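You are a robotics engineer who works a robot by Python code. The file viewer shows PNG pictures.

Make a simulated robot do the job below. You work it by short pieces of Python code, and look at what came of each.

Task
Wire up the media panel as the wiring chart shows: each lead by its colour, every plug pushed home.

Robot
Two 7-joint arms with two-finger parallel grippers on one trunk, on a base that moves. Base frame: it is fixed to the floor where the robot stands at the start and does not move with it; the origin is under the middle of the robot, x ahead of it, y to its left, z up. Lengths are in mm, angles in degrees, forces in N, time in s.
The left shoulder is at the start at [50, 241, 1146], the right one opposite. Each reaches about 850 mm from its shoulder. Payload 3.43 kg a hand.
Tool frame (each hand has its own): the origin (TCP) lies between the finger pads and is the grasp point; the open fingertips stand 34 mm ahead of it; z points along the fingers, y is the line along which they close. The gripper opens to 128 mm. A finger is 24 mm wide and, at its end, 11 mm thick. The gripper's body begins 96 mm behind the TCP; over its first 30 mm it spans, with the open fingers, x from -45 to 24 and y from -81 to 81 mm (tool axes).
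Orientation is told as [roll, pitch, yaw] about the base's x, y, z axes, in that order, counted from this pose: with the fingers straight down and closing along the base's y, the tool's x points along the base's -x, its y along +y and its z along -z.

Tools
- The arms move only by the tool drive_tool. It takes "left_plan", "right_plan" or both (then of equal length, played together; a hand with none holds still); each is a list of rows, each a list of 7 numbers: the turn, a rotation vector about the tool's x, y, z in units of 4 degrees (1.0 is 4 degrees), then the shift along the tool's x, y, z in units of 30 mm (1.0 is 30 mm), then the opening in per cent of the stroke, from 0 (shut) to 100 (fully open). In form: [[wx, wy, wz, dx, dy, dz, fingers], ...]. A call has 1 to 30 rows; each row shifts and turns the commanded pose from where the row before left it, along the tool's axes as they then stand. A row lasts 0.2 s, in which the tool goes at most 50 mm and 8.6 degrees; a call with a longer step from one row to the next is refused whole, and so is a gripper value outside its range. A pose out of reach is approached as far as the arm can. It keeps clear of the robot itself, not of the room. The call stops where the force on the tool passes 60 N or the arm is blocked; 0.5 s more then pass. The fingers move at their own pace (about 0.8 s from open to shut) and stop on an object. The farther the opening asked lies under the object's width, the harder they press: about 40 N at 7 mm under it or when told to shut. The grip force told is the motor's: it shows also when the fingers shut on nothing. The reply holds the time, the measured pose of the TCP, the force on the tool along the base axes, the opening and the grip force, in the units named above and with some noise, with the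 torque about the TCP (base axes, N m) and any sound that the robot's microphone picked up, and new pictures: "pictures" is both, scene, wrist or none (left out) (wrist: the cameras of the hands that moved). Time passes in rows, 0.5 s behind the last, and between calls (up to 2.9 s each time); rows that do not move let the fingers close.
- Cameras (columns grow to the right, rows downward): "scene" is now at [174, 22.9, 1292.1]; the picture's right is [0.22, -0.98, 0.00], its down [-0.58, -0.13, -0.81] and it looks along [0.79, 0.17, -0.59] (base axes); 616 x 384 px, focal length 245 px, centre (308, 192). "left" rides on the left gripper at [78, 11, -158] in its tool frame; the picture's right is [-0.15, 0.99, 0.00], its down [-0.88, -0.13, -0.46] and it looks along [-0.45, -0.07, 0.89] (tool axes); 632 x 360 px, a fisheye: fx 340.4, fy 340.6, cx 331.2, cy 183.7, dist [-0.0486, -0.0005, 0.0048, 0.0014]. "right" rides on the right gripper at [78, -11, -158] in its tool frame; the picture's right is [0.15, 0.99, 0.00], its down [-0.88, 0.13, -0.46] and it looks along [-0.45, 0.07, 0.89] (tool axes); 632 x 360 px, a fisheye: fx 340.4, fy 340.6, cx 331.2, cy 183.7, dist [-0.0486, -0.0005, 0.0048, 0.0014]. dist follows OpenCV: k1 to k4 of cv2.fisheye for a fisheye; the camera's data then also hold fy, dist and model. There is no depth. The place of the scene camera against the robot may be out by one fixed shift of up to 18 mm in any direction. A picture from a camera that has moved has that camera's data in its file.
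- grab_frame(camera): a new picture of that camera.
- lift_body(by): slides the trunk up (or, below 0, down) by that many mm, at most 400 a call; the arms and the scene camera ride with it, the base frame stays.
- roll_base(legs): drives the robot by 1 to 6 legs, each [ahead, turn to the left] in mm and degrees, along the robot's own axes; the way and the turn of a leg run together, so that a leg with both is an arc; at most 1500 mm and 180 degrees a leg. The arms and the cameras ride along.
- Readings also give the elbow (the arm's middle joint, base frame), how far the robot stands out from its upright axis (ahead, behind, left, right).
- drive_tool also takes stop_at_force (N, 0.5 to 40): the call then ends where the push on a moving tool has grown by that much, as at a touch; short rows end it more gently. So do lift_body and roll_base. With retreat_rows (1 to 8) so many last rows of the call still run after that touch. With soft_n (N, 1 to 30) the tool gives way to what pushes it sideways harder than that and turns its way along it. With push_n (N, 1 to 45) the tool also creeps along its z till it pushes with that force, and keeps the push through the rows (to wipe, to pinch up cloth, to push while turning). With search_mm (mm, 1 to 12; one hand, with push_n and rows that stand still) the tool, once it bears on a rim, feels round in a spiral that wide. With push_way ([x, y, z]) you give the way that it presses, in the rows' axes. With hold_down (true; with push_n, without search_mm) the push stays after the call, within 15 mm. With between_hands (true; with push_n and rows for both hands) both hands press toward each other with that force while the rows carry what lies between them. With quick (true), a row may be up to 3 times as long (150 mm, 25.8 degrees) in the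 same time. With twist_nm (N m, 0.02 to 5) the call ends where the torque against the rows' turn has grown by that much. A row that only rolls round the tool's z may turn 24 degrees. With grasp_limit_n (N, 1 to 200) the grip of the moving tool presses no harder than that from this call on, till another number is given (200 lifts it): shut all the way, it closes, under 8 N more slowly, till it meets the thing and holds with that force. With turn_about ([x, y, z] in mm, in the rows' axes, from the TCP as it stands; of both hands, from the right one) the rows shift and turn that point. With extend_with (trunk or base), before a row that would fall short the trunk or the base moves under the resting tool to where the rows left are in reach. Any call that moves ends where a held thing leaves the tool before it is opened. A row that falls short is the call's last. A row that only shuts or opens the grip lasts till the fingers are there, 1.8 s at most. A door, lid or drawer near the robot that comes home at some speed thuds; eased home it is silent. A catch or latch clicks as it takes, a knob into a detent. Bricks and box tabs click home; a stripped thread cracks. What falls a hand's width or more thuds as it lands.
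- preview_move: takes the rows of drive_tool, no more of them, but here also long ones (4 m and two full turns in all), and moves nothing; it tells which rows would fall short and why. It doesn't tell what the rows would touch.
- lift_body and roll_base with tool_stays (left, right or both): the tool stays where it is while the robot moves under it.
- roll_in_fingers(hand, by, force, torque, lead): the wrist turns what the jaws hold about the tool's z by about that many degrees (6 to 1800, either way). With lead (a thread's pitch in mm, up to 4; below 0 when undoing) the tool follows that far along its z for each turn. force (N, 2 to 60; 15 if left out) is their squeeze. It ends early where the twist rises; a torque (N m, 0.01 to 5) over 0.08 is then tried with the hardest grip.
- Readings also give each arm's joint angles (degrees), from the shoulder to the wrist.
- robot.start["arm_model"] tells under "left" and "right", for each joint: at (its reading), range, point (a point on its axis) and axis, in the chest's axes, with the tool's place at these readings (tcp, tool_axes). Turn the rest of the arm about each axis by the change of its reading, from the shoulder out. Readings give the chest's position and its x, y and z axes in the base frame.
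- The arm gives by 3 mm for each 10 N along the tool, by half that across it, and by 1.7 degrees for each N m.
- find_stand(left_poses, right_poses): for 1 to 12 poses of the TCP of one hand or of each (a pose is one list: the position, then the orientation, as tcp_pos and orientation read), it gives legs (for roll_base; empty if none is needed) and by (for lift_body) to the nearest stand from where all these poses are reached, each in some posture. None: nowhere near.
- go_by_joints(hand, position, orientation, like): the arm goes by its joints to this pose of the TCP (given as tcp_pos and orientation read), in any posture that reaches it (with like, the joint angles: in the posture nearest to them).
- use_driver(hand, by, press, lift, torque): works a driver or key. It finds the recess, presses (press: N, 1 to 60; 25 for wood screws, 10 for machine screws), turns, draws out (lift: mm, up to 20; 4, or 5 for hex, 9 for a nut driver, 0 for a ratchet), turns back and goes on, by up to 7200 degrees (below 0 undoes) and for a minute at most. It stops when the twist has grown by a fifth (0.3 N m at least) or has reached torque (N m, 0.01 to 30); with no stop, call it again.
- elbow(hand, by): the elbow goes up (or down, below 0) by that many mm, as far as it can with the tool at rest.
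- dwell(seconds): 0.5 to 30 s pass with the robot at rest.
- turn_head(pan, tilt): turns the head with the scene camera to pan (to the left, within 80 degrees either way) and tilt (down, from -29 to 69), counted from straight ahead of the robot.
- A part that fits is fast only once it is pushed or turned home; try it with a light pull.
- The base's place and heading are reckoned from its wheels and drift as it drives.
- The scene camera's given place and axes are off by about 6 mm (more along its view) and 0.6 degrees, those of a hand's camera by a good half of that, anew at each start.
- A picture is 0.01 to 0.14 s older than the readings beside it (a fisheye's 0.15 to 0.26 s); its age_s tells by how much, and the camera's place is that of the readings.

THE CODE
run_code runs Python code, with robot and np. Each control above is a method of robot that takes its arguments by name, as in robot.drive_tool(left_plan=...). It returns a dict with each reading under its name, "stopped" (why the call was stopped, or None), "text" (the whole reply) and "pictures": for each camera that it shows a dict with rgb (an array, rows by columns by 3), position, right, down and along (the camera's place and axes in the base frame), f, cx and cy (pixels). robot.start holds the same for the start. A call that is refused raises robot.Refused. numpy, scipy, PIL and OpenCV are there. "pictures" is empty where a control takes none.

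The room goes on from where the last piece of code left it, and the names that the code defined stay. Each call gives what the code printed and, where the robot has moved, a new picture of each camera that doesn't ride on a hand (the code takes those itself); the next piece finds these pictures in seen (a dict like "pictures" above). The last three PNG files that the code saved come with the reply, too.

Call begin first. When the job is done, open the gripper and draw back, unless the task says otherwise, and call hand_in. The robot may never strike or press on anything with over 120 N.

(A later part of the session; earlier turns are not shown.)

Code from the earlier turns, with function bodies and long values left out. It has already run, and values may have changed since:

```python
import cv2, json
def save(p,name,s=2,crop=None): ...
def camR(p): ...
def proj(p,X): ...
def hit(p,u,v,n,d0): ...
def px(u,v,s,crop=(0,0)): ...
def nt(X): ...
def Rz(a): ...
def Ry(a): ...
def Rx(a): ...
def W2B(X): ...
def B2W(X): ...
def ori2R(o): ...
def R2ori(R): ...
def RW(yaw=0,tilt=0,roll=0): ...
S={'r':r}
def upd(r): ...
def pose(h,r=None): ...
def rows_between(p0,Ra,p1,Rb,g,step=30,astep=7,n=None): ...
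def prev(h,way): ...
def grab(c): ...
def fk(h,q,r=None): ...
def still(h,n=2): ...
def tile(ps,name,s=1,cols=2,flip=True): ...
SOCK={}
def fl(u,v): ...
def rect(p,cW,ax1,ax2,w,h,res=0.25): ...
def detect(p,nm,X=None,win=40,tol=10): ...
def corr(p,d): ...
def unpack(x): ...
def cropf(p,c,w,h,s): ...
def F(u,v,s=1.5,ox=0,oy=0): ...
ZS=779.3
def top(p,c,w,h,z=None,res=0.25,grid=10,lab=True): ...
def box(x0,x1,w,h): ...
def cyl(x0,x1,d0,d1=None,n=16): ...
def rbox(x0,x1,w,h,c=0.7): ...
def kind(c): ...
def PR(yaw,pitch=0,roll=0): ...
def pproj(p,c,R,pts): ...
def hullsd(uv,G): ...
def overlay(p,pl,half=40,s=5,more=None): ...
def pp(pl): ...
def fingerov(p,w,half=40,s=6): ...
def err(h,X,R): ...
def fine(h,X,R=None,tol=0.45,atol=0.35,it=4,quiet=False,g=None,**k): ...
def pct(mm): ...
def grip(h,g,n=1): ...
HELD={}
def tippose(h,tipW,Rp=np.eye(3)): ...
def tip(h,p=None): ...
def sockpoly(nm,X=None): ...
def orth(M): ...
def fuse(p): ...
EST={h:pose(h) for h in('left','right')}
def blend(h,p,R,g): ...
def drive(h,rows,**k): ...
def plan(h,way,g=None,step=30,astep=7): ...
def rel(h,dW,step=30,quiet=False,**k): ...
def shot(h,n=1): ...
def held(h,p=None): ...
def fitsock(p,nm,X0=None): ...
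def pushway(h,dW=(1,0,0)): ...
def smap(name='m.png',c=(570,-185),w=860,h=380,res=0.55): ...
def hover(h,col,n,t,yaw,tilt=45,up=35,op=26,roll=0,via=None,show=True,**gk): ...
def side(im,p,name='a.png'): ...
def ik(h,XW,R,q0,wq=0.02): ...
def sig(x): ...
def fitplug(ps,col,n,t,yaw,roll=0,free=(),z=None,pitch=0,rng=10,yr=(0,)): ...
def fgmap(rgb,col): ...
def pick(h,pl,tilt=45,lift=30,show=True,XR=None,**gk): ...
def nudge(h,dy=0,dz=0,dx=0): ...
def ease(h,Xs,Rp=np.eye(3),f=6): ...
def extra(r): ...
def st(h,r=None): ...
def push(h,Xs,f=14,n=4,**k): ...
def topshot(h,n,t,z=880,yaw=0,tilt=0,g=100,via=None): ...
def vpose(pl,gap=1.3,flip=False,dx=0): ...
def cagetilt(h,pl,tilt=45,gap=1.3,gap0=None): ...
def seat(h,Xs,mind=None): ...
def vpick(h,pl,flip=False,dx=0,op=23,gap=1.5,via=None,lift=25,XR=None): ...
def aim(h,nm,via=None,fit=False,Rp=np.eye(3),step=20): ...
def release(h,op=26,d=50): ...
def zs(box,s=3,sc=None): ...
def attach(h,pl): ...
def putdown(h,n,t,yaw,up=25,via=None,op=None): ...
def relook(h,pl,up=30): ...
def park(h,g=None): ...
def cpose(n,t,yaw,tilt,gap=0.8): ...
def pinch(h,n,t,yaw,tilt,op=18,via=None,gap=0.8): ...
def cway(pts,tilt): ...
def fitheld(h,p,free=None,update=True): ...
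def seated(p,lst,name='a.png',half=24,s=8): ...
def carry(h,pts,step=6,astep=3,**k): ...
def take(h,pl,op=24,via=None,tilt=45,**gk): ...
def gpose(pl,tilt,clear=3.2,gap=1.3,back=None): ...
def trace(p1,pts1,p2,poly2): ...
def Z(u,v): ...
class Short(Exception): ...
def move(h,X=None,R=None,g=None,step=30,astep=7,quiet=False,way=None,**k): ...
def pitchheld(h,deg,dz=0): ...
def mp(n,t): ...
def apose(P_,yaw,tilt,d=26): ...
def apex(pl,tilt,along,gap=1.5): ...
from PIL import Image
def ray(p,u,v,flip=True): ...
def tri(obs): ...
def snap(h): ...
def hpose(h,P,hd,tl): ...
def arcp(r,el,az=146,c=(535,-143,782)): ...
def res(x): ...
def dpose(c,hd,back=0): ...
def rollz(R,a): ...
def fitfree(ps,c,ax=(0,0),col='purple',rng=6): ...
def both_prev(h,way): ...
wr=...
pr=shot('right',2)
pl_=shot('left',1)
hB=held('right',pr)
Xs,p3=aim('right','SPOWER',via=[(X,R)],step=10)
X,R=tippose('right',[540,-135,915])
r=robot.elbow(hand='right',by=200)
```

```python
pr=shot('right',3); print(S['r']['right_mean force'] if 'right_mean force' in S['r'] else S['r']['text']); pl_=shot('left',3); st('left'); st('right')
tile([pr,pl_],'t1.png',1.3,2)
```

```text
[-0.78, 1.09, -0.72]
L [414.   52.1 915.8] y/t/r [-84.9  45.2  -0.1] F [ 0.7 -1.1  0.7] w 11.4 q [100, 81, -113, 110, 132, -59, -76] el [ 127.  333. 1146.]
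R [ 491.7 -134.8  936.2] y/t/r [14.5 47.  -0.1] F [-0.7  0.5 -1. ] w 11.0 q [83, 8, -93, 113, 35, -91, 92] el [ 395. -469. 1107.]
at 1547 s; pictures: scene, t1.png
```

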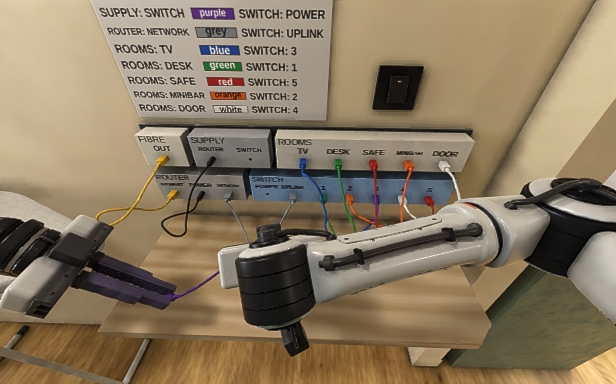

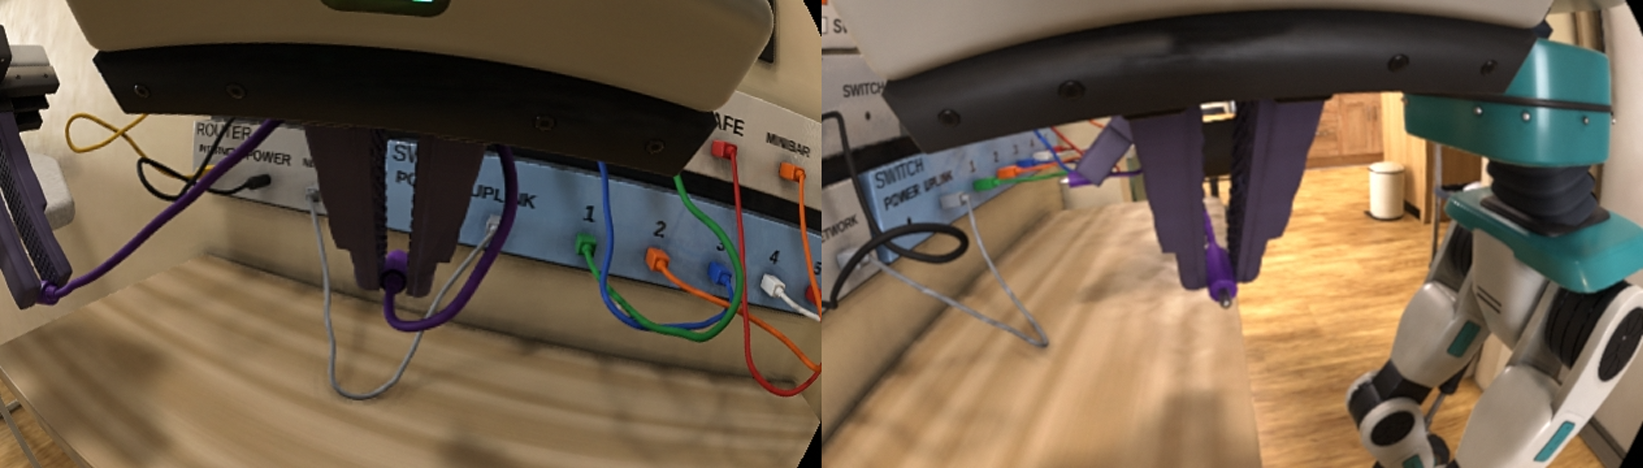

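```python
wl=[hpose('left',(440,-5,935),-88,45)]
wr=[([455,-145,935],RW(45,50)),([400,-160,935],RW(75,55)),([380,-175,935],RW(92,55))]
prev('left',wl); prev('right',wr+[([360,-280,935],RW(92,58))])
r=move('left',way=wl,step=8,astep=4,stop_at_force=6)
r=move('right',way=wr,step=8,astep=4,stop_at_force=6)
pa=shot('right',1)
r=move('right',[362,-265,935],RW(92,58),step=5,stop_at_force=5)
pb=shot('right',2); print(S['r']['right_mean force']); tile([pa,pb],'t1.png',1.3,2)
```

```text
every row is in reach
every row is in reach
L [438.9  17.3 961.3] y/t/r [-88.   44.9   0.1] F [-1.   0.2  0.1] w 11.4 q [103, 74, -108, 107, 134, -62, -70] el [ 169.  321. 1161.]
R [ 381.  -175.8  934.6] y/t/r [92.3 55.1  0.2] F [0.3 0.2 0. ] w 11.3 q [123, 25, -145, 124, 61, 15, 31] el [ 336. -571. 1283.]
R [ 363.  -263.2  935.1] y/t/r [91.7 58.2 -0.1] F [ 0.4 -0.5 -0.6] w 11.3 q [120, 53, -146, 130, -2, 18, 75] el [ 273. -690. 1230.]
[-0.22, 0.25, 0.04]
at 1561 s; pictures: scene, t1.png
```

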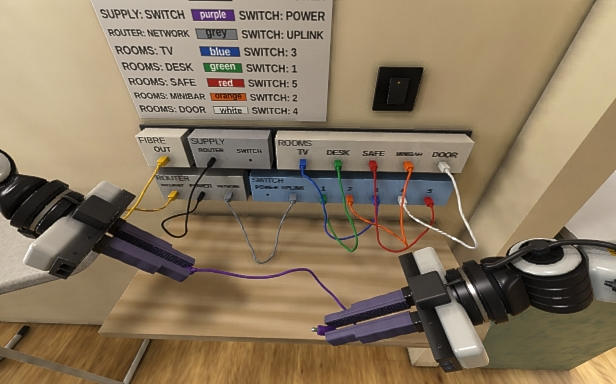

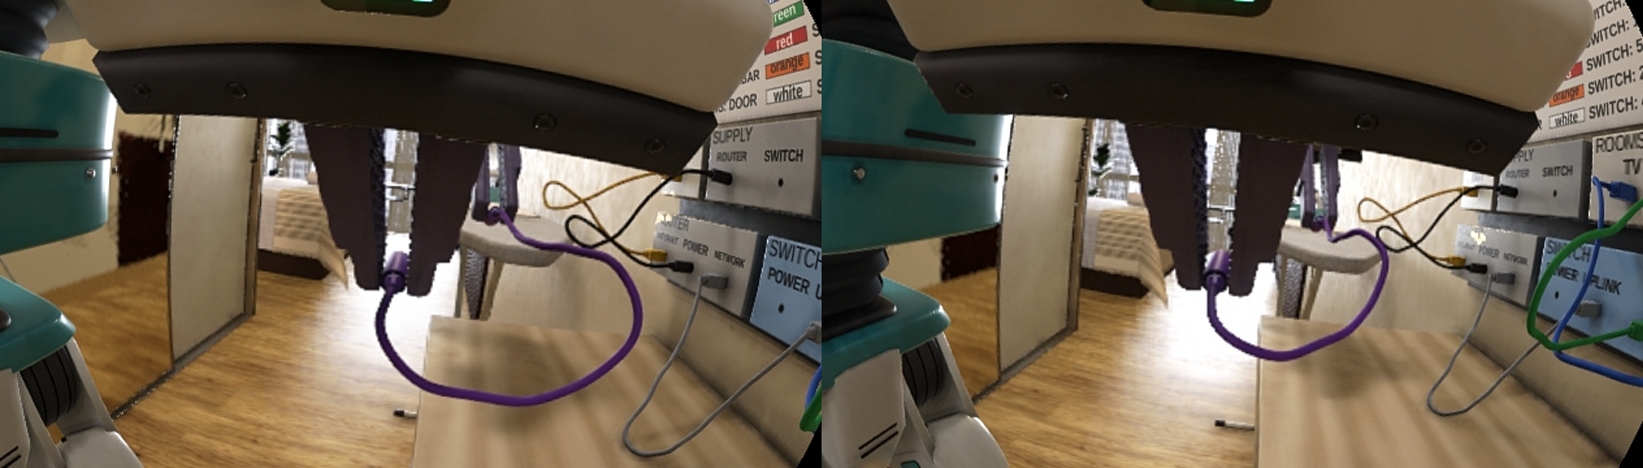

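```python
wr=[([375,-215,1000],RW(85,62))]
wl=[hpose('left',(425,-20,825),-88,42)]
wr2=[([410,-180,1010],RW(55,58)),([470,-140,1000],RW(20,50)),([510,-105,985],RW(3,47))]
prev('left',wl); prev('right',wr+wr2)
r=move('right',way=wr,step=8,astep=4,stop_at_force=6)
r=move('left',way=wl,step=8,astep=4,stop_at_force=6)
pa=shot('right',1)
r=move('right',way=wr2,step=8,astep=4,stop_at_force=6)
pb=shot('right',2); print(S['r']['right_mean force']); tile([pa,pb],'t1.png',1.3,2)
```

```text
every row is in reach
every row is in reach
R [ 375.1 -214.9 1001.8] y/t/r [85.3 62.1  0.2] F [ 0.2 -0.2  0.4] w 11.3 q [124, 49, -137, 134, 7, 8, 82] el [ 278. -673. 1257.]
L [425.2   2.3 852.2] y/t/r [-88.3  42.2  -0.1] F [-1.  -0.8 -0.8] w 11.4 q [88, 69, -111, 108, 126, -48, -75] el [ 188.  315. 1138.]
R [ 508.6 -106.3  983.8] y/t/r [ 2.9 47.3  0.1] F [-0.4 -0.2 -0.3] w 11.3 q [116, -8, -112, 100, 65, -75, 115] el [ 358. -385. 1279.]
[0.01, 0.32, -0.39]
at 1578 s; pictures: scene, t1.png
```

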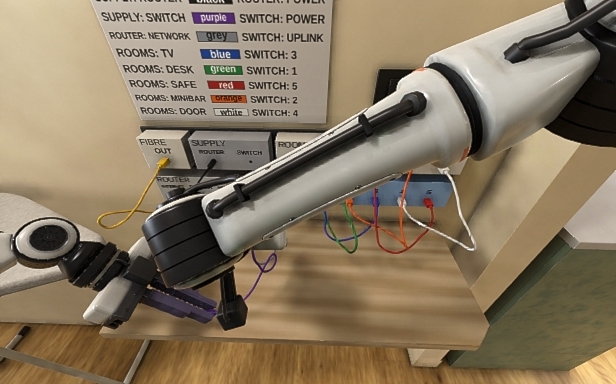

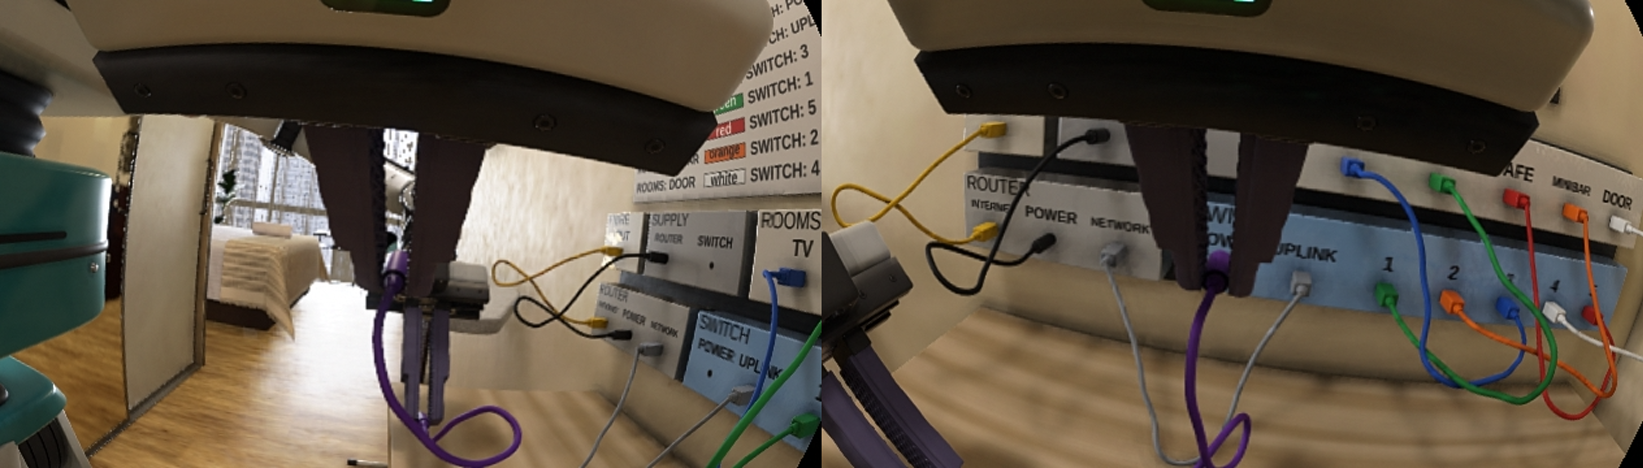

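```python
r=move('left',way=[hpose('left',(435,-25,835),-88,42)],step=8,stop_at_force=6)
X,R=tippose('right',SOCK['SPOWER']+[-90,0,15])
Xs,p3=aim('right','SPOWER',via=[(X,R)],step=8)
if Xs is not None: side(overlay(p3,held('right',p3),40,8,[sockpoly('SPOWER',Xs)]),p3,'t1.png'); print(S['r']['right_mean force'])
```

```text
L [435.4  -2.7 860.8] y/t/r [-88.3  42.2  -0.1] F [ 0.4  0.6 -0.3] w 11.4 q [89, 68, -110, 106, 127, -49, -74] el [ 198.  312. 1143.]
R [611.  -98.8 924.8] y/t/r [-0.2 46.7 -0.2] F [-0.4  1.2 -0.7] w 11.3 q [104, -12, -118, 76, 61, -67, 103] el [ 378. -366. 1208.]
socket off [0.   0.54 0.51] q 42
[-0.23, -0.27, -0.29]
at 1584 s; pictures: scene, a.png, t1.png
```

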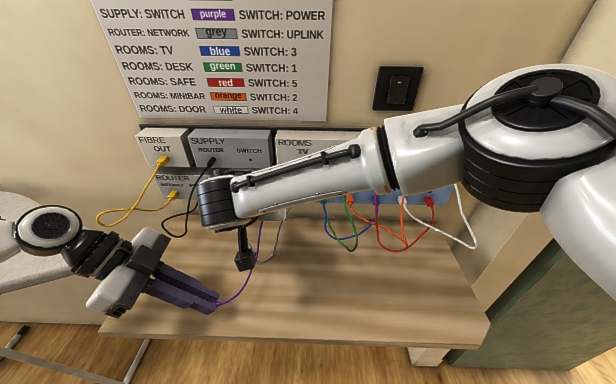

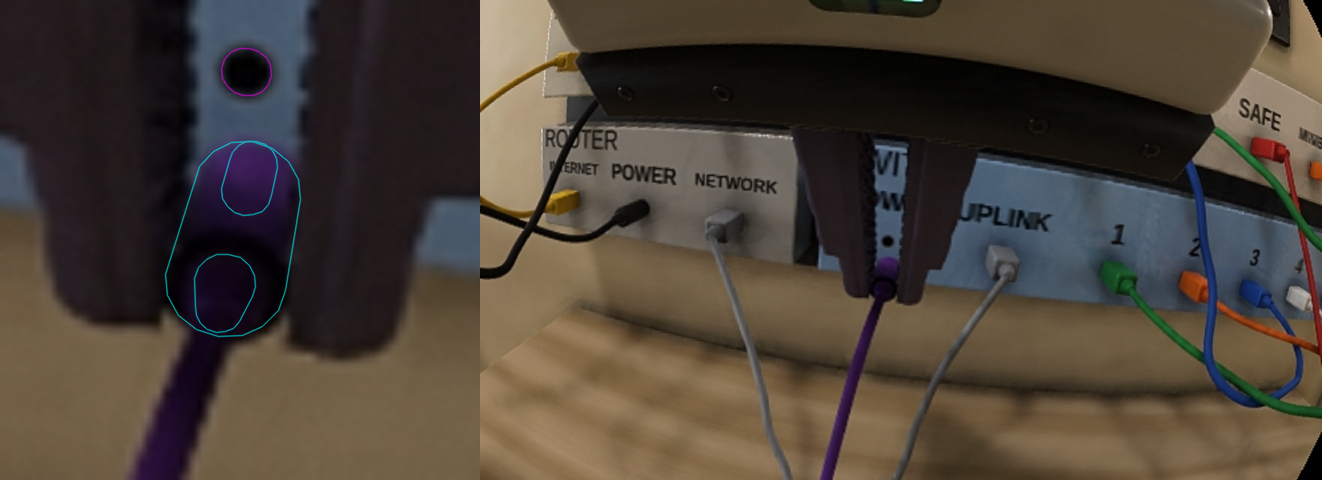

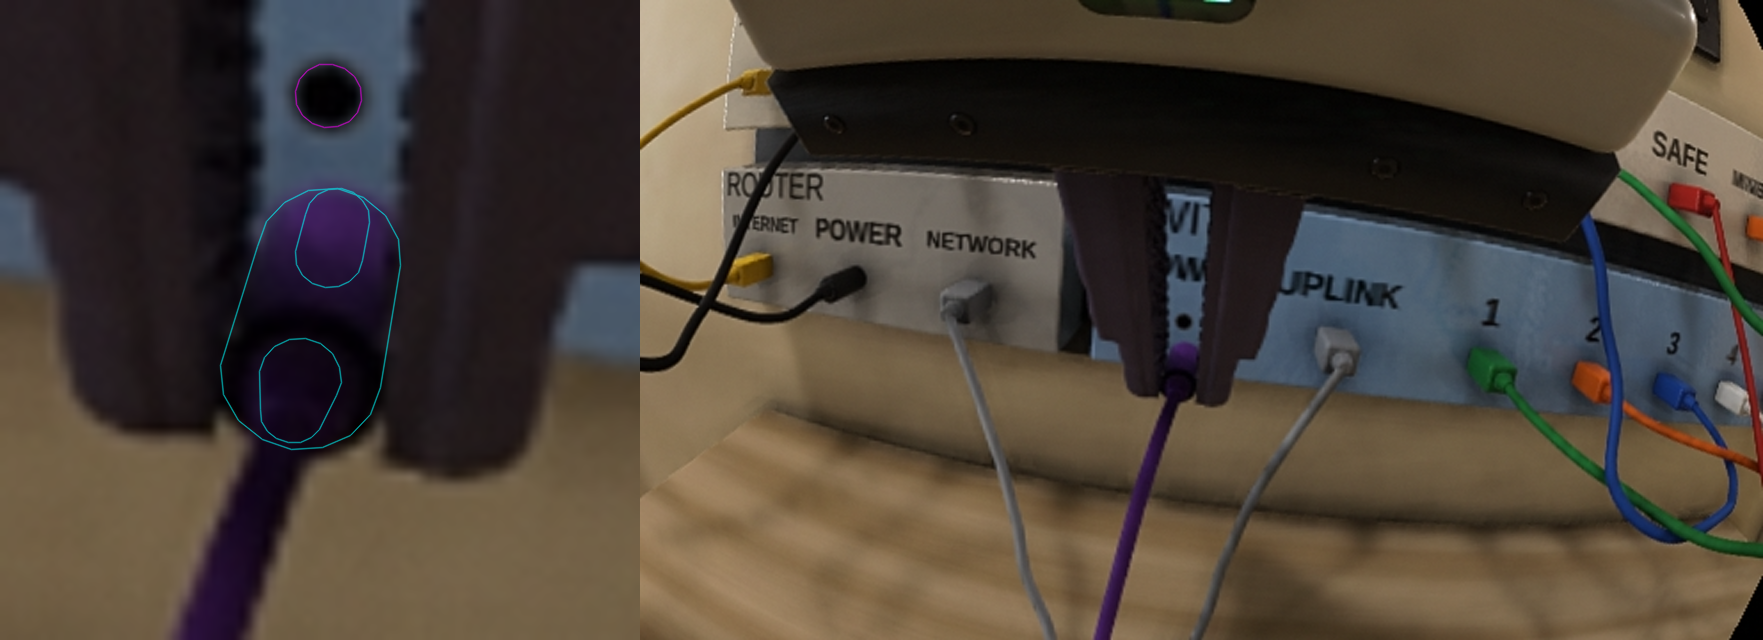

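```python
nudge('right',0,0.25); ok=seat('right',Xs); print(ok)
p=shot('right',1); side(overlay(p,held('right',p),50,5,[sockpoly('SPOWER',Xs)]),p,'t1.png')
```

```text
before [-3.87  0.44  0.9 ]
  >> stopped in row 10 (right hand): the force on the tool changed by as mu
R [641.5 -94.7 929.3] y/t/r [ 0.2 46.8 -0.3] F [-0.1 -0.3 -0.2] w 11.3 q [101, -13, -117, 68, 62, -64, 96] el [ 377. -361. 1196.]
depth [1.03 0.37 1.4 ]
not in
False
at 1589 s; pictures: scene, a.png, t1.png
```

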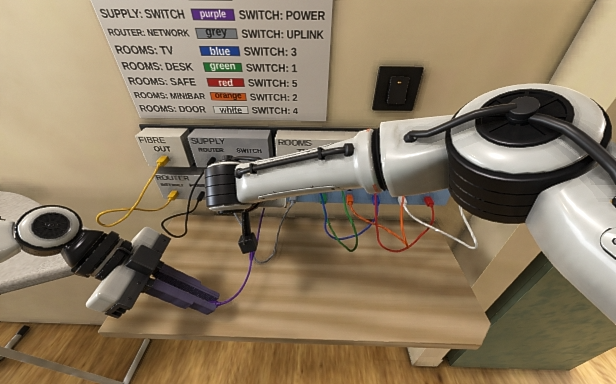

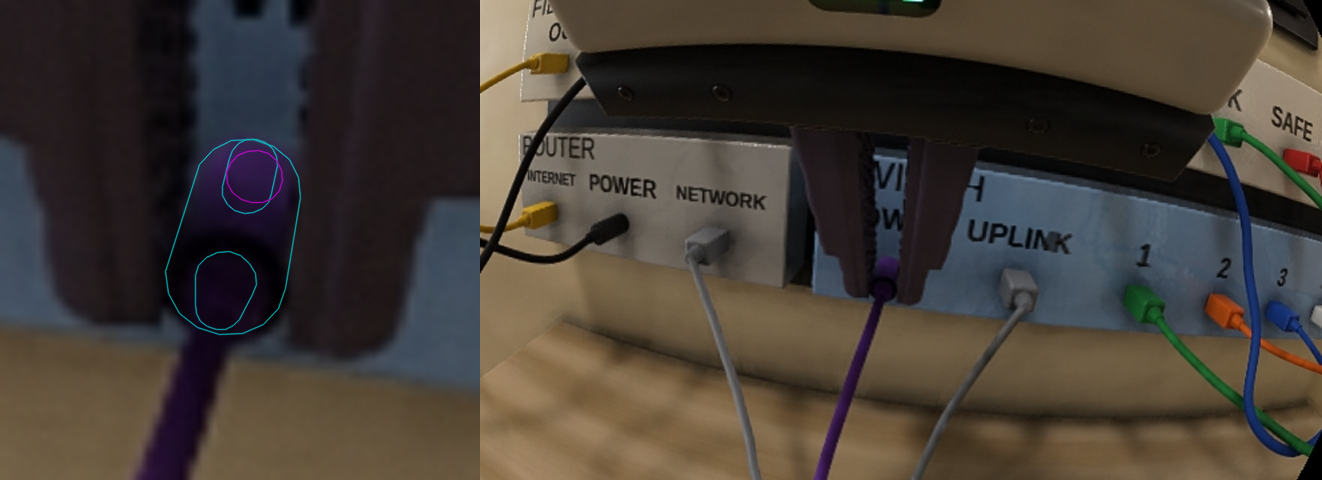

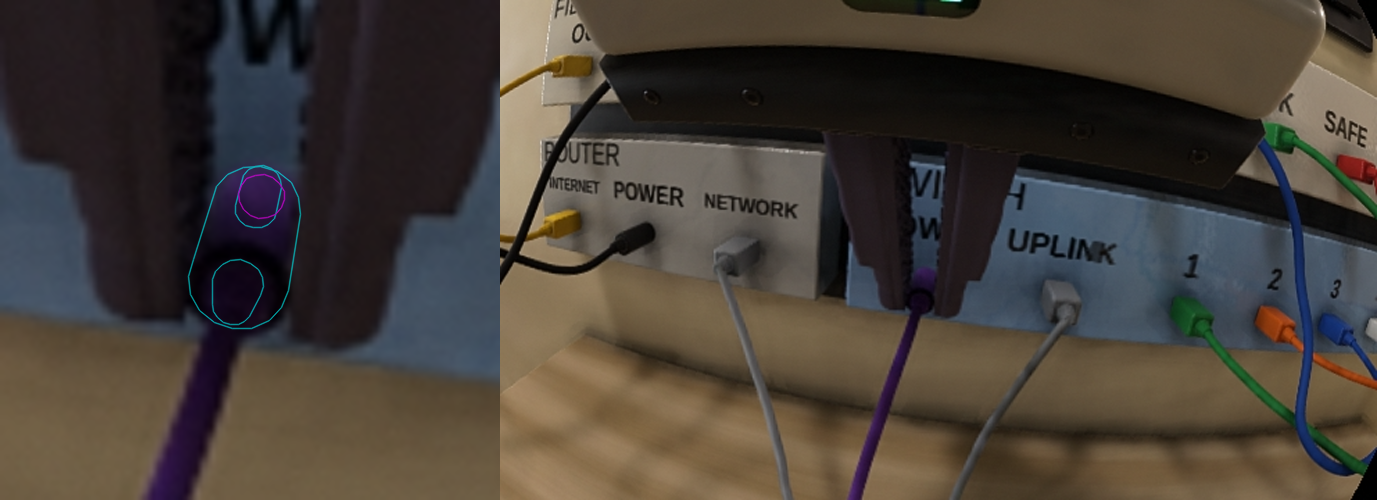

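```python
X,R=tippose('right',Xs+[-3,0,-0.3]); move('right',X,R,step=1.5,quiet=True); p=shot('right',2); e=tip('right')-Xs; print(e)
rel('right',[0,-e[1],-e[2]-0.2],quiet=True); p=shot('right',2); e=tip('right')-Xs; print(e)
r=rel('right',[11-e[0],0,0],step=0.7,stop_at_force=6,quiet=True); p=shot('right',1); print('depth',tip('right')-Xs); st('right')
```

```text
[-2.68  0.57  0.03]
[-2.63  0.54  0.1 ]
  >> stopped in row 13 (right hand): the force on the tool changed by as mu
depth [ 1.93  0.   -0.28]
R [642.4 -95.6 926.6] y/t/r [ 0.3 47.5  0.3] F [1.1 1.4 2.6] w 11.3 q [101, -12, -117, 68, 60, -64, 98] el [ 376. -364. 1195.]
at 1595 s; pictures: scene
```

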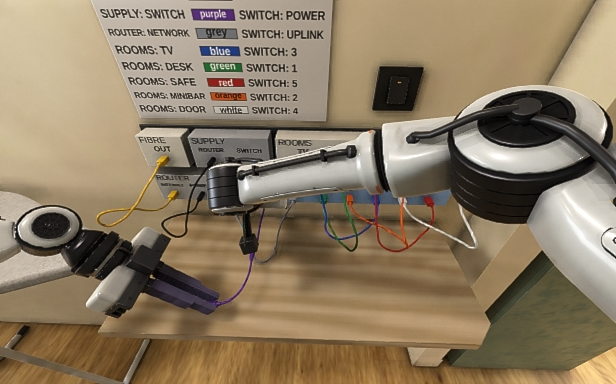

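```python
rel('right',[0,0.3,0.6],quiet=True)
r=push('right',Xs,16); r=push('right',Xs,16,3)
p=shot('right',1); side(overlay(p,held('right',p),50,5,[sockpoly('SPOWER',Xs)]),p,'t1.png')
```

```text
>> heard: snap
push 16 depth [6.82 1.23 0.93] F [-11.57  -0.26   4.8 ] w 11.3
push 16 depth [6.96 1.   0.96] F [-16.31  -2.28   5.7 ] w 11.3
at 1597 s; pictures: scene, t1.png
```

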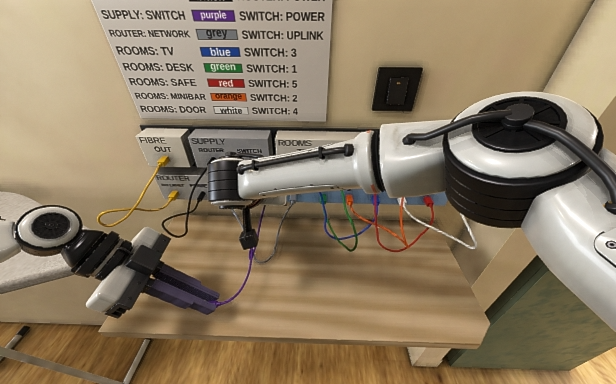

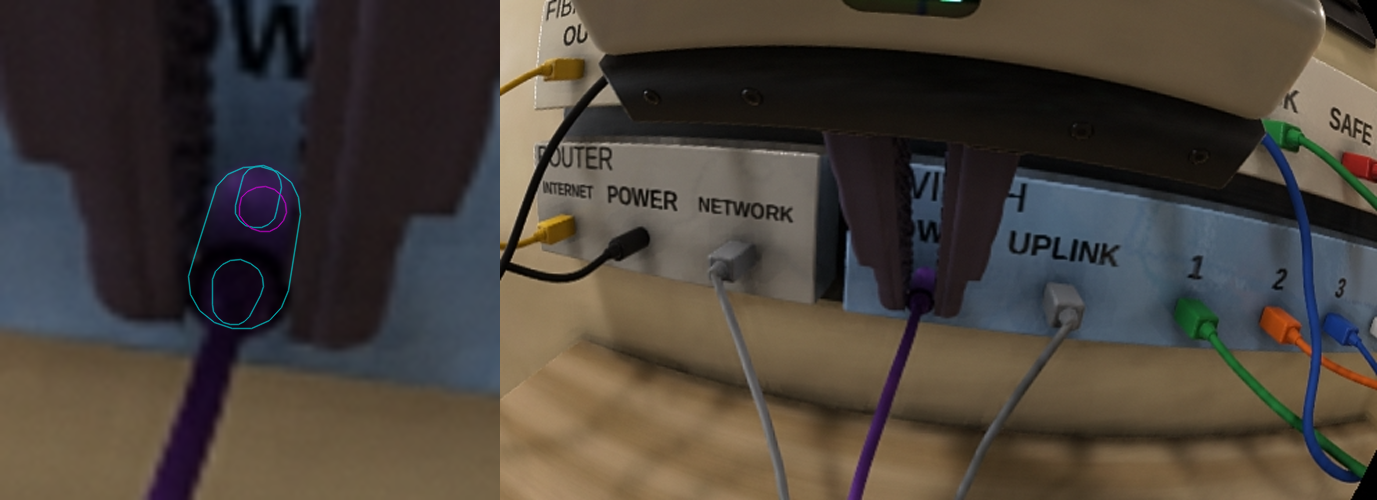

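```python
release('right',d=45)
r=move('right',way=[([540,-110,1020],RW(10,47)),([450,-200,1020],RW(60,47))],step=12,astep=5)
r=move('left',way=[hpose('left',(440,0,800),-88,30)],step=6,astep=3,stop_at_force=5)
r=move('left',way=[hpose('left',(440,0,ZS+5.9+0.5),-88,30)],step=2,stop_at_force=3)
pl_=shot('left',1); pr=shot('right',1); hA=held('left',pl_); pp(dict(hA,cost=0))
side(overlay(pl_,hA,40,6),pr,'t1.png'); smap()
```

```text
R [ 450.2 -198.8 1019.3] y/t/r [60.  47.2  0. ] F [-0.5 -0.   0.6] w 26.4 q [122, 39, -118, 129, 72, -30, 46] el [ 307. -631. 1274.]
L [439.4  13.  831.1] y/t/r [-88.   30.3   0. ] F [ 0.9 -0.5 -0.2] w 11.4 q [92, 64, -114, 107, 112, -51, -61] el [ 214.  307. 1144.]
L [439.2  15.8 816.6] y/t/r [-88.   30.3  -0.1] F [ 0.6  0.5 -0.8] w 11.4 q [90, 64, -114, 106, 112, -49, -62] el [ 218.  302. 1137.]
purple [439.63   0.18 785.72] yaw 92.0 pitch -0.0 roll -0.0 cost 0.0
at 1612 s; pictures: scene, t1.png, m.png
```

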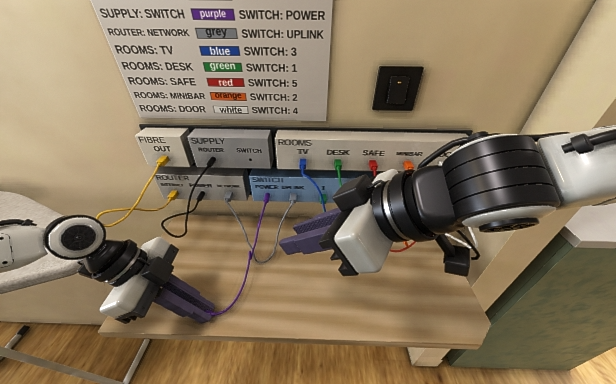

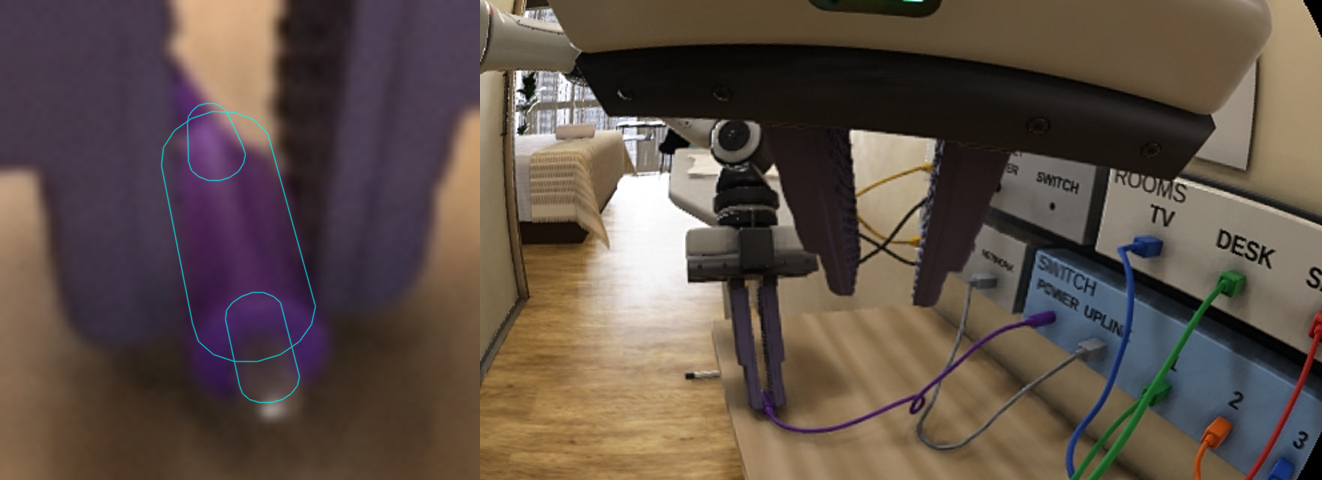

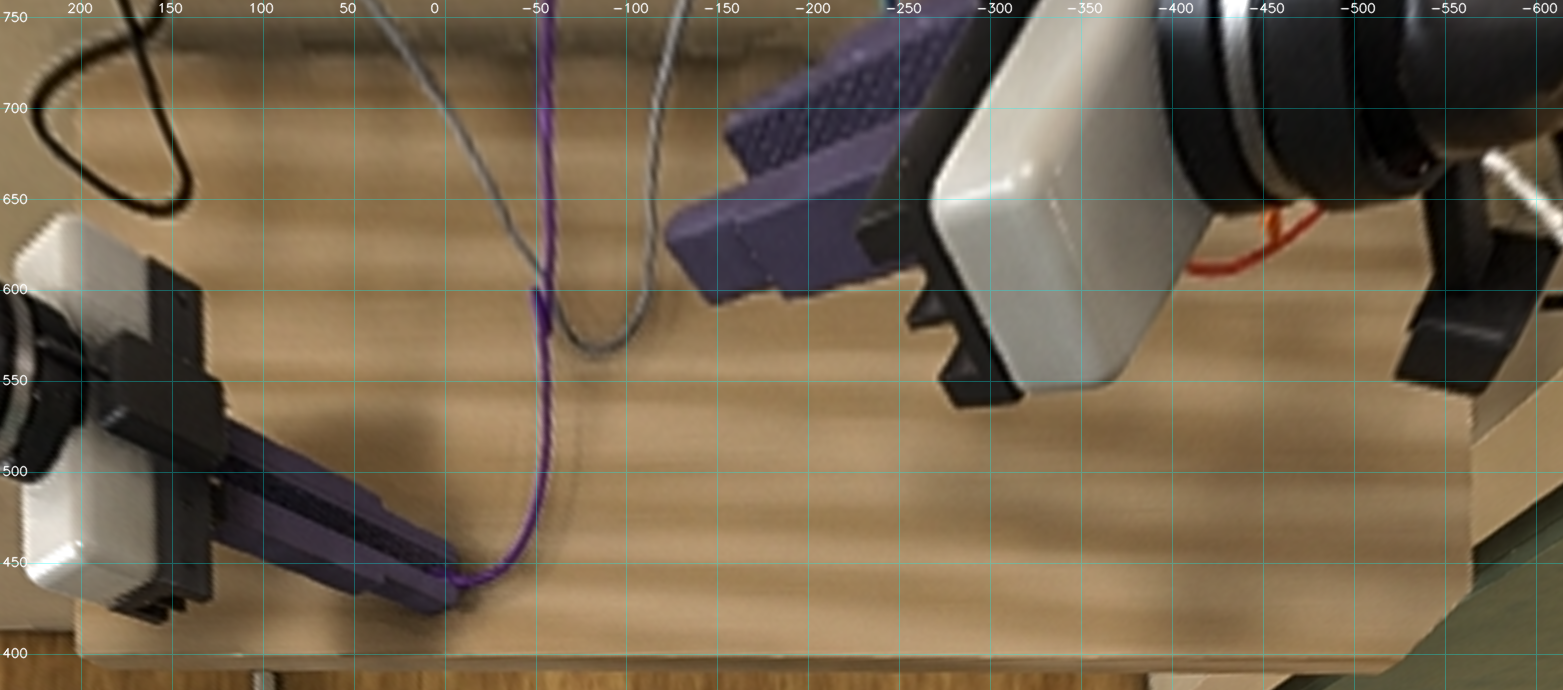

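```python
r=move('left',way=[hpose('left',(455,-20,ZS+9),-82,30),hpose('left',(478,-35,ZS+8),-75,30),hpose('left',(478,-35,ZS+6.2),-75,30)],step=4,astep=3,stop_at_force=3)
grip('left',pct(19),2); HELD.pop('left'); upd(robot.dwell(seconds=1.5))
pa=shot('left',1); pr=shot('right',1)
tile([pa,pr],'t1.png',1.3,2); smap()
```

```text
L [474.4 -21.1 817.5] y/t/r [-75.1  29.7   0.1] F [ 1.1 -0.5 -0.4] w 11.4 q [90, 57, -115, 106, 103, -41, -39] el [ 248.  284. 1143.]
at 1619 s; pictures: scene, t1.png, m.png
```

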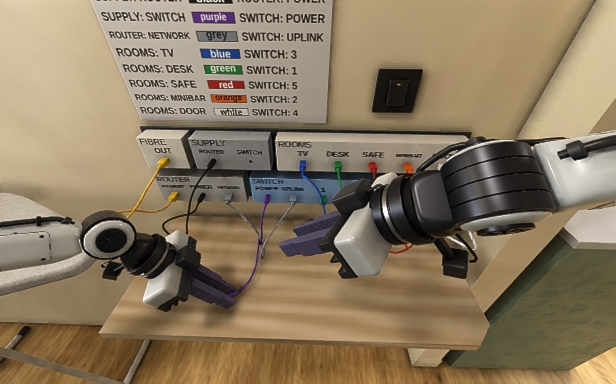

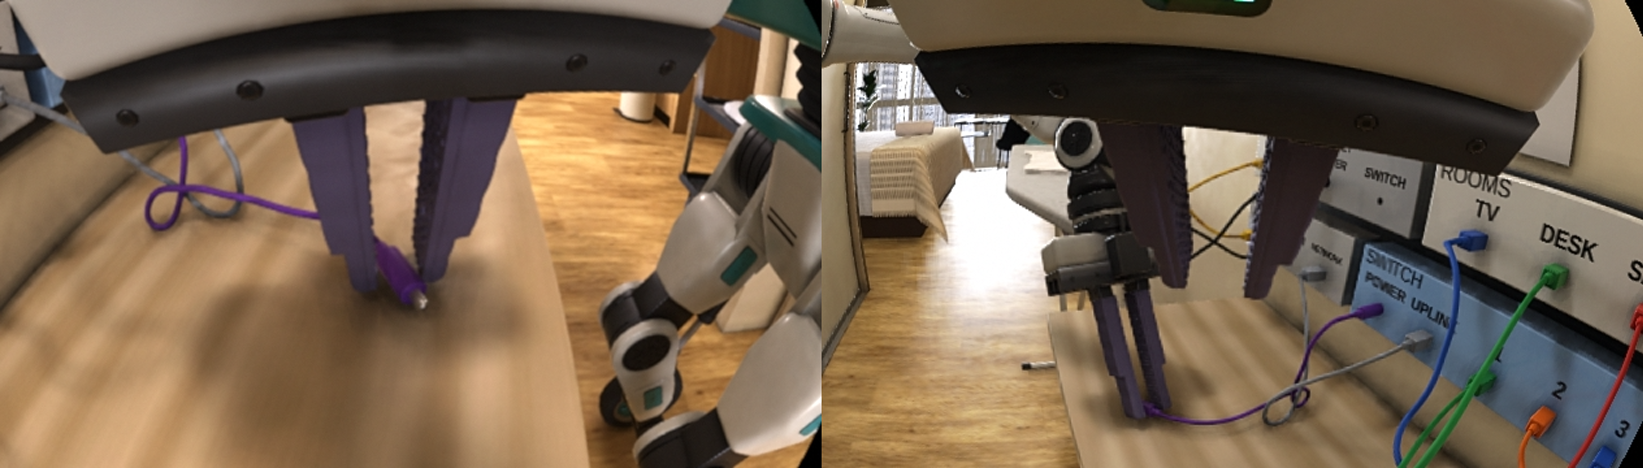

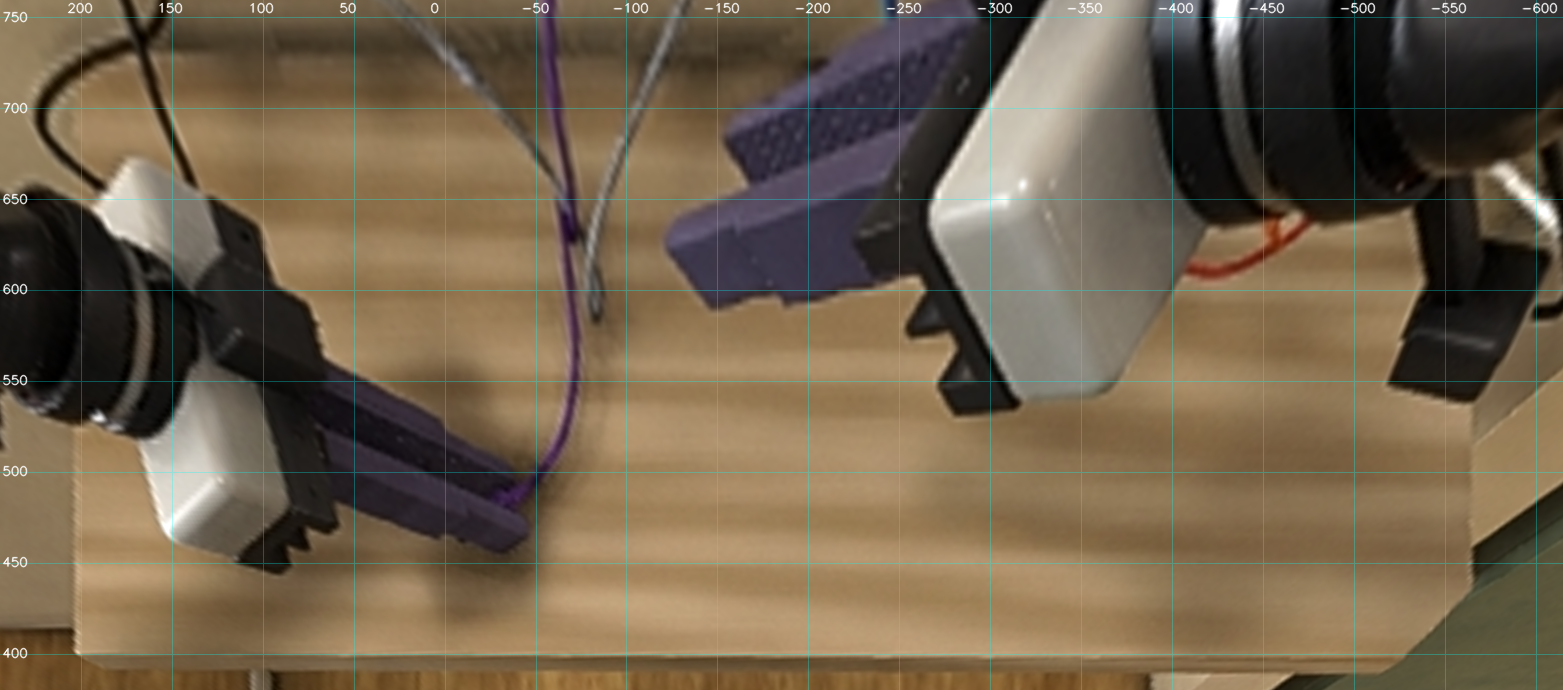

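```python
grip('left',0,2); st('left')
pa=shot('left',1)
fA=fitplug(pa,'purple',478,-35,105,rng=3); pp(fA)
X,R=cpose(*(fA['c'][:2]+(Rz(105)@[-38,-3,0])[:2]),95,45)
way=[([440,-150,940],RW(85,45)),(X+[0,0,30],R)]
prev('right',way+[(X,R)])
r=move('right',way=way,g=pct(30),step=12,astep=5,stop_at_force=None)
pr=shot('right',2)
side(np.hstack([overlay(pa,fA,40,5),overlay(pr,fA,40,5)]),pr,'t1.png')
Image.fromarray(top(pr,(490,-60),120,100,z=ZS+4,res=0.2)).save('t2.png')
```

```text
L [474.4 -21.1 817.5] y/t/r [-74.8  29.8   0.2] F [-0.   0.5  0.3] w 11.5 q [90, 57, -115, 106, 103, -41, -38] el [ 248.  284. 1143.]
purple [477.03 -30.15 785.2 ] yaw 108.1 pitch 0.0 roll 0.0 cost 292.2
every row is in reach
R [491.3 -81.7 843.1] y/t/r [94.8 45.1  0.2] F [0.7 0.3 0.5] w 30.3 q [82, 15, -105, 81, 118, -34, -47] el [ 387. -506. 1104.]
at 1625 s; pictures: scene, t1.png, t2.png
```

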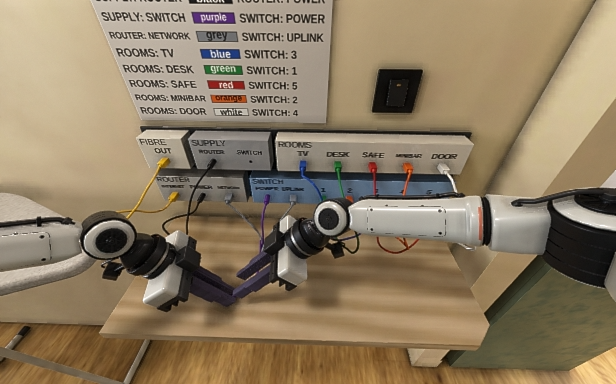

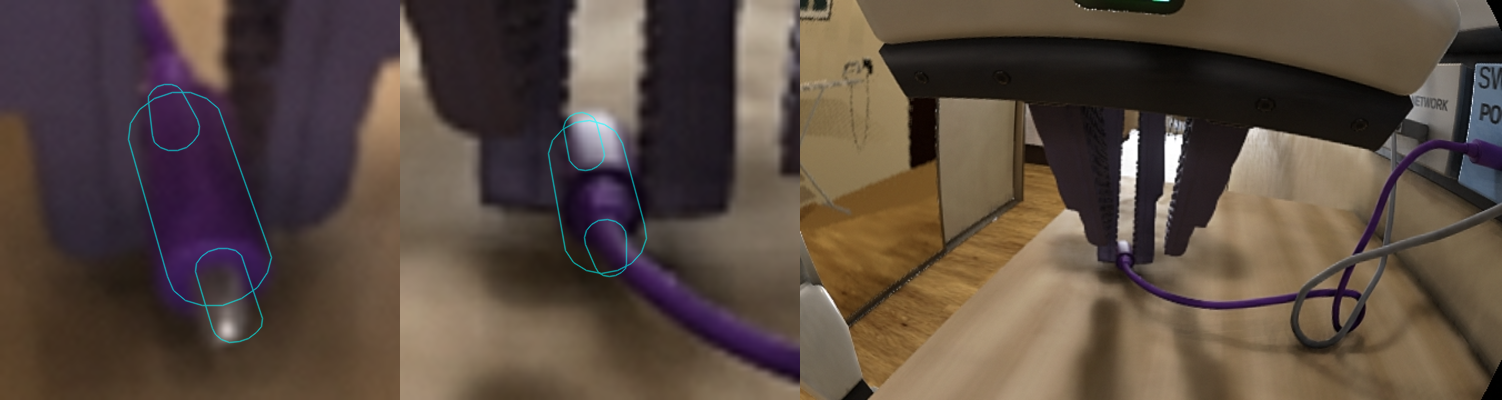

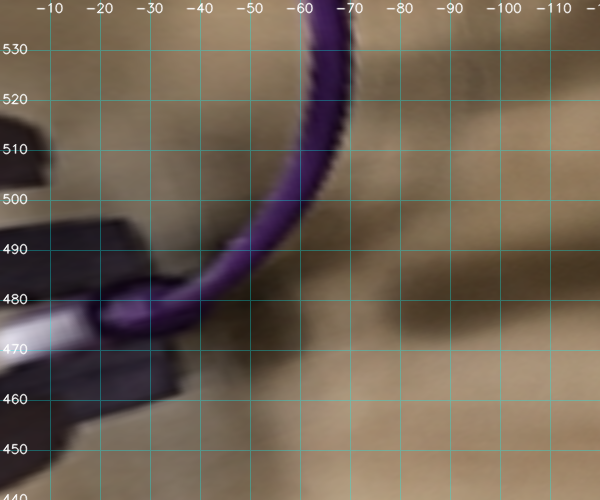

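```python
X,R=cpose(493,-68,95,45,gap=2.5)
move('right',X+[0,0,28],R,g=0,step=5); grip('right',0,2)
r=move('right',X,R,step=2,stop_at_force=3)
r=drive('right',[[0,0,0,0,0,0,0]]*3,push_n=4,push_way=list(EST['right'][1].T@np.array([0,0,-1.])),hold_down=True); st('right')
print('corner height',B2W(pose('right')[0])[2]-(X[2]-2.5))
pr=snap('right'); pa=shot('left',1)
tile([pa,pr],'t1.png',1.3,2)
```

```text
R [493.8 -84.  844.1] y/t/r [94.8 45.1  0.2] F [-0.2 -0.2  0.4] w 0.0 q [82, 15, -105, 81, 118, -35, -47] el [ 386. -511. 1102.]
  >> stopped in row 15 (right hand): the force on the tool changed by as mu
R [493.9 -82.8 818.2] y/t/r [94.8 45.1  0.2] F [-0.6  0.   1.9] w 0.0 q [78, 15, -104, 78, 117, -34, -50] el [ 385. -505. 1086.]
  >> right_still pressing with: 4
R [493.3 -82.7 817.2] y/t/r [95.  45.4  0.2] F [0.4 0.4 2.3] w 0.0 q [78, 14, -104, 78, 117, -34, -50] el [ 383. -504. 1081.]
corner height 4.595270606113786
at 1631 s; pictures: scene, t1.png
```

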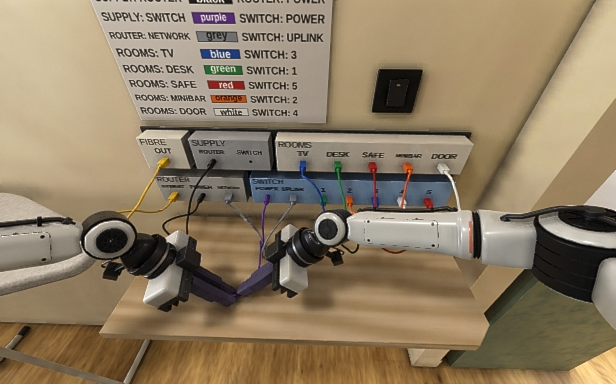

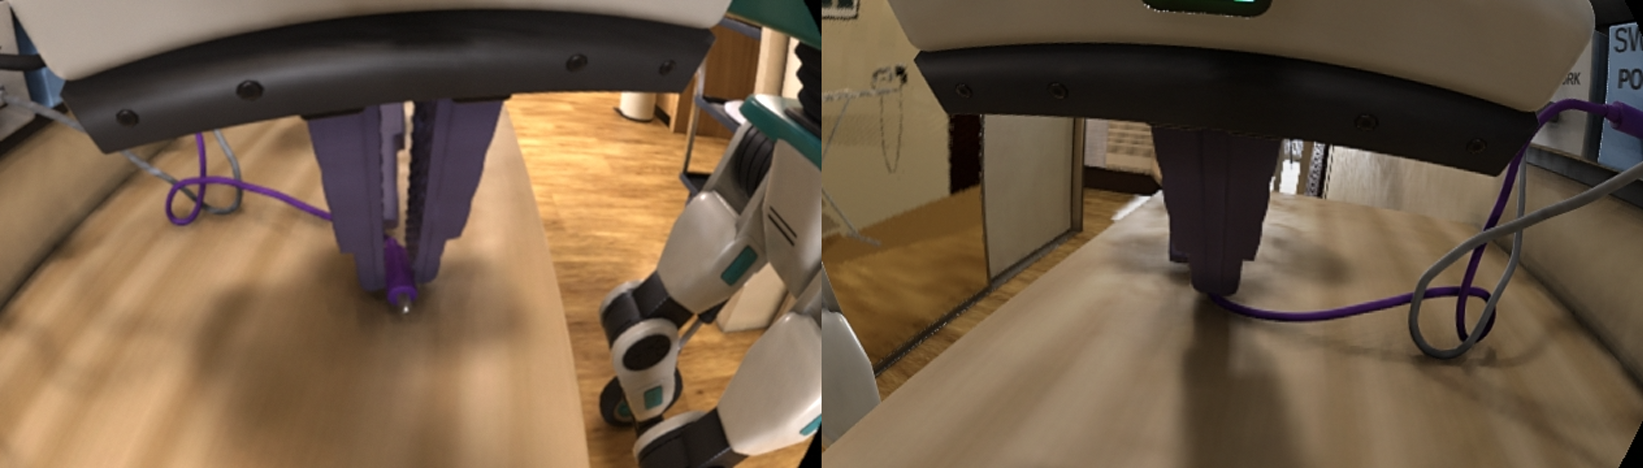

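```python
grip('left',pct(26),2)
rel('left',[-3,12,28],step=4,quiet=True,stop_at_force=4)
r=move('left',[468,0,ZS+34+32],RW(-72,0),g=pct(45),step=6,astep=4)
pa=shot('left',2)
fA=fitplug(pa,'purple',477,-30,112,rng=4,yr=(-15,0,15)); pp(fA)
side(overlay(pa,fA,50,5),pa,'t1.png')
```

```text
>> right_still pressing with: 4
  >> right_still pressing with: 4
  >> right_still pressing with: 4
L [468.    1.1 845.7] y/t/r [-72.    0.1   0.1] F [0.1 0.4 0.6] w 45.7 q [102, 42, -119, 105, 93, -68, -13] el [ 309.  228. 1194.]
purple [468.68 -32.61 785.2 ] yaw 124.4 pitch 0.0 roll 0.0 cost 25.8
at 1637 s; pictures: scene, t1.png
```

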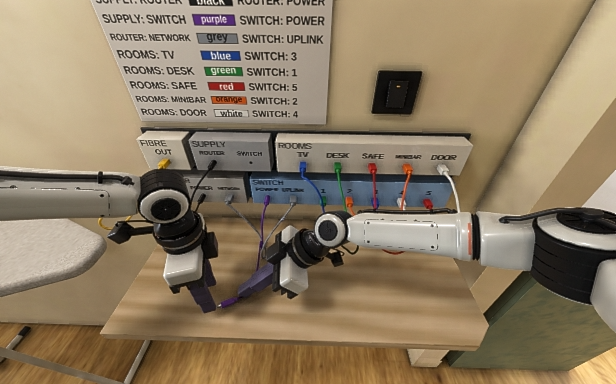

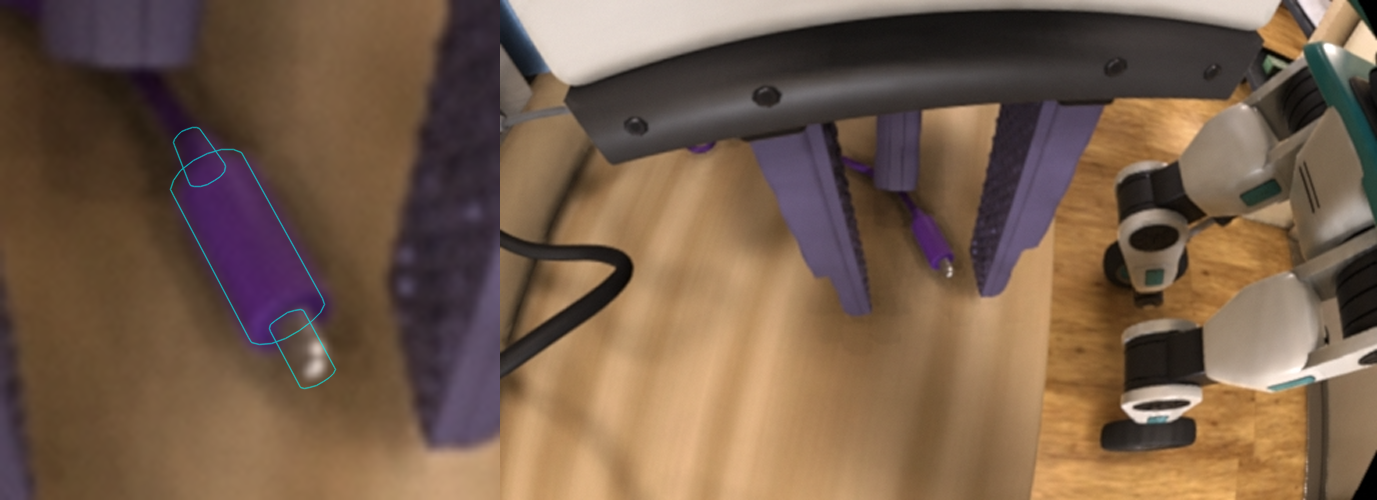

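```python
X,R=vpose(fA,1.0,True,26.5)
move('left',X+[0,0,22],R,g=pct(16),step=6,quiet=True)
pa=shot('left',2); fA=fitplug(pa,'purple',*fA['c'][:2],fA['yaw'],rng=2); pp(fA)
X,R=vpose(fA,1.0,True,26.5)
r=move('left',X,R,step=3,stop_at_force=4)
pb=shot('left',1)
grip('left',0,2); st('left'); attach('left',fA)
pc=shot('left',1)
tile([overlay(pa,fA,45,5),overlay(pb,fA,45,5),overlay(pc,held('left',pc),45,5)],'t1.png',1,3,flip=False)
```

```text
>> right_still pressing with: 4
purple [468.57 -32.54 785.2 ] yaw 125.0 pitch 0.0 roll 0.0 cost 191.1
  >> right_still pressing with: 4
L [452.2 -11.4 814.8] y/t/r [-55.2   0.    0.1] F [ 0.5 -0.7  0.3] w 15.6 q [100, 40, -122, 106, 90, -64, 8] el [ 315.  222. 1181.]
  >> right_still pressing with: 4
L [451.9 -11.4 815. ] y/t/r [-55.2  -0.1   0.1] F [-0.1  0.6  0.3] w 3.9 q [100, 40, -122, 107, 90, -64, 8] el [ 315.  222. 1181.]
at 1642 s; pictures: scene, t1.png
```

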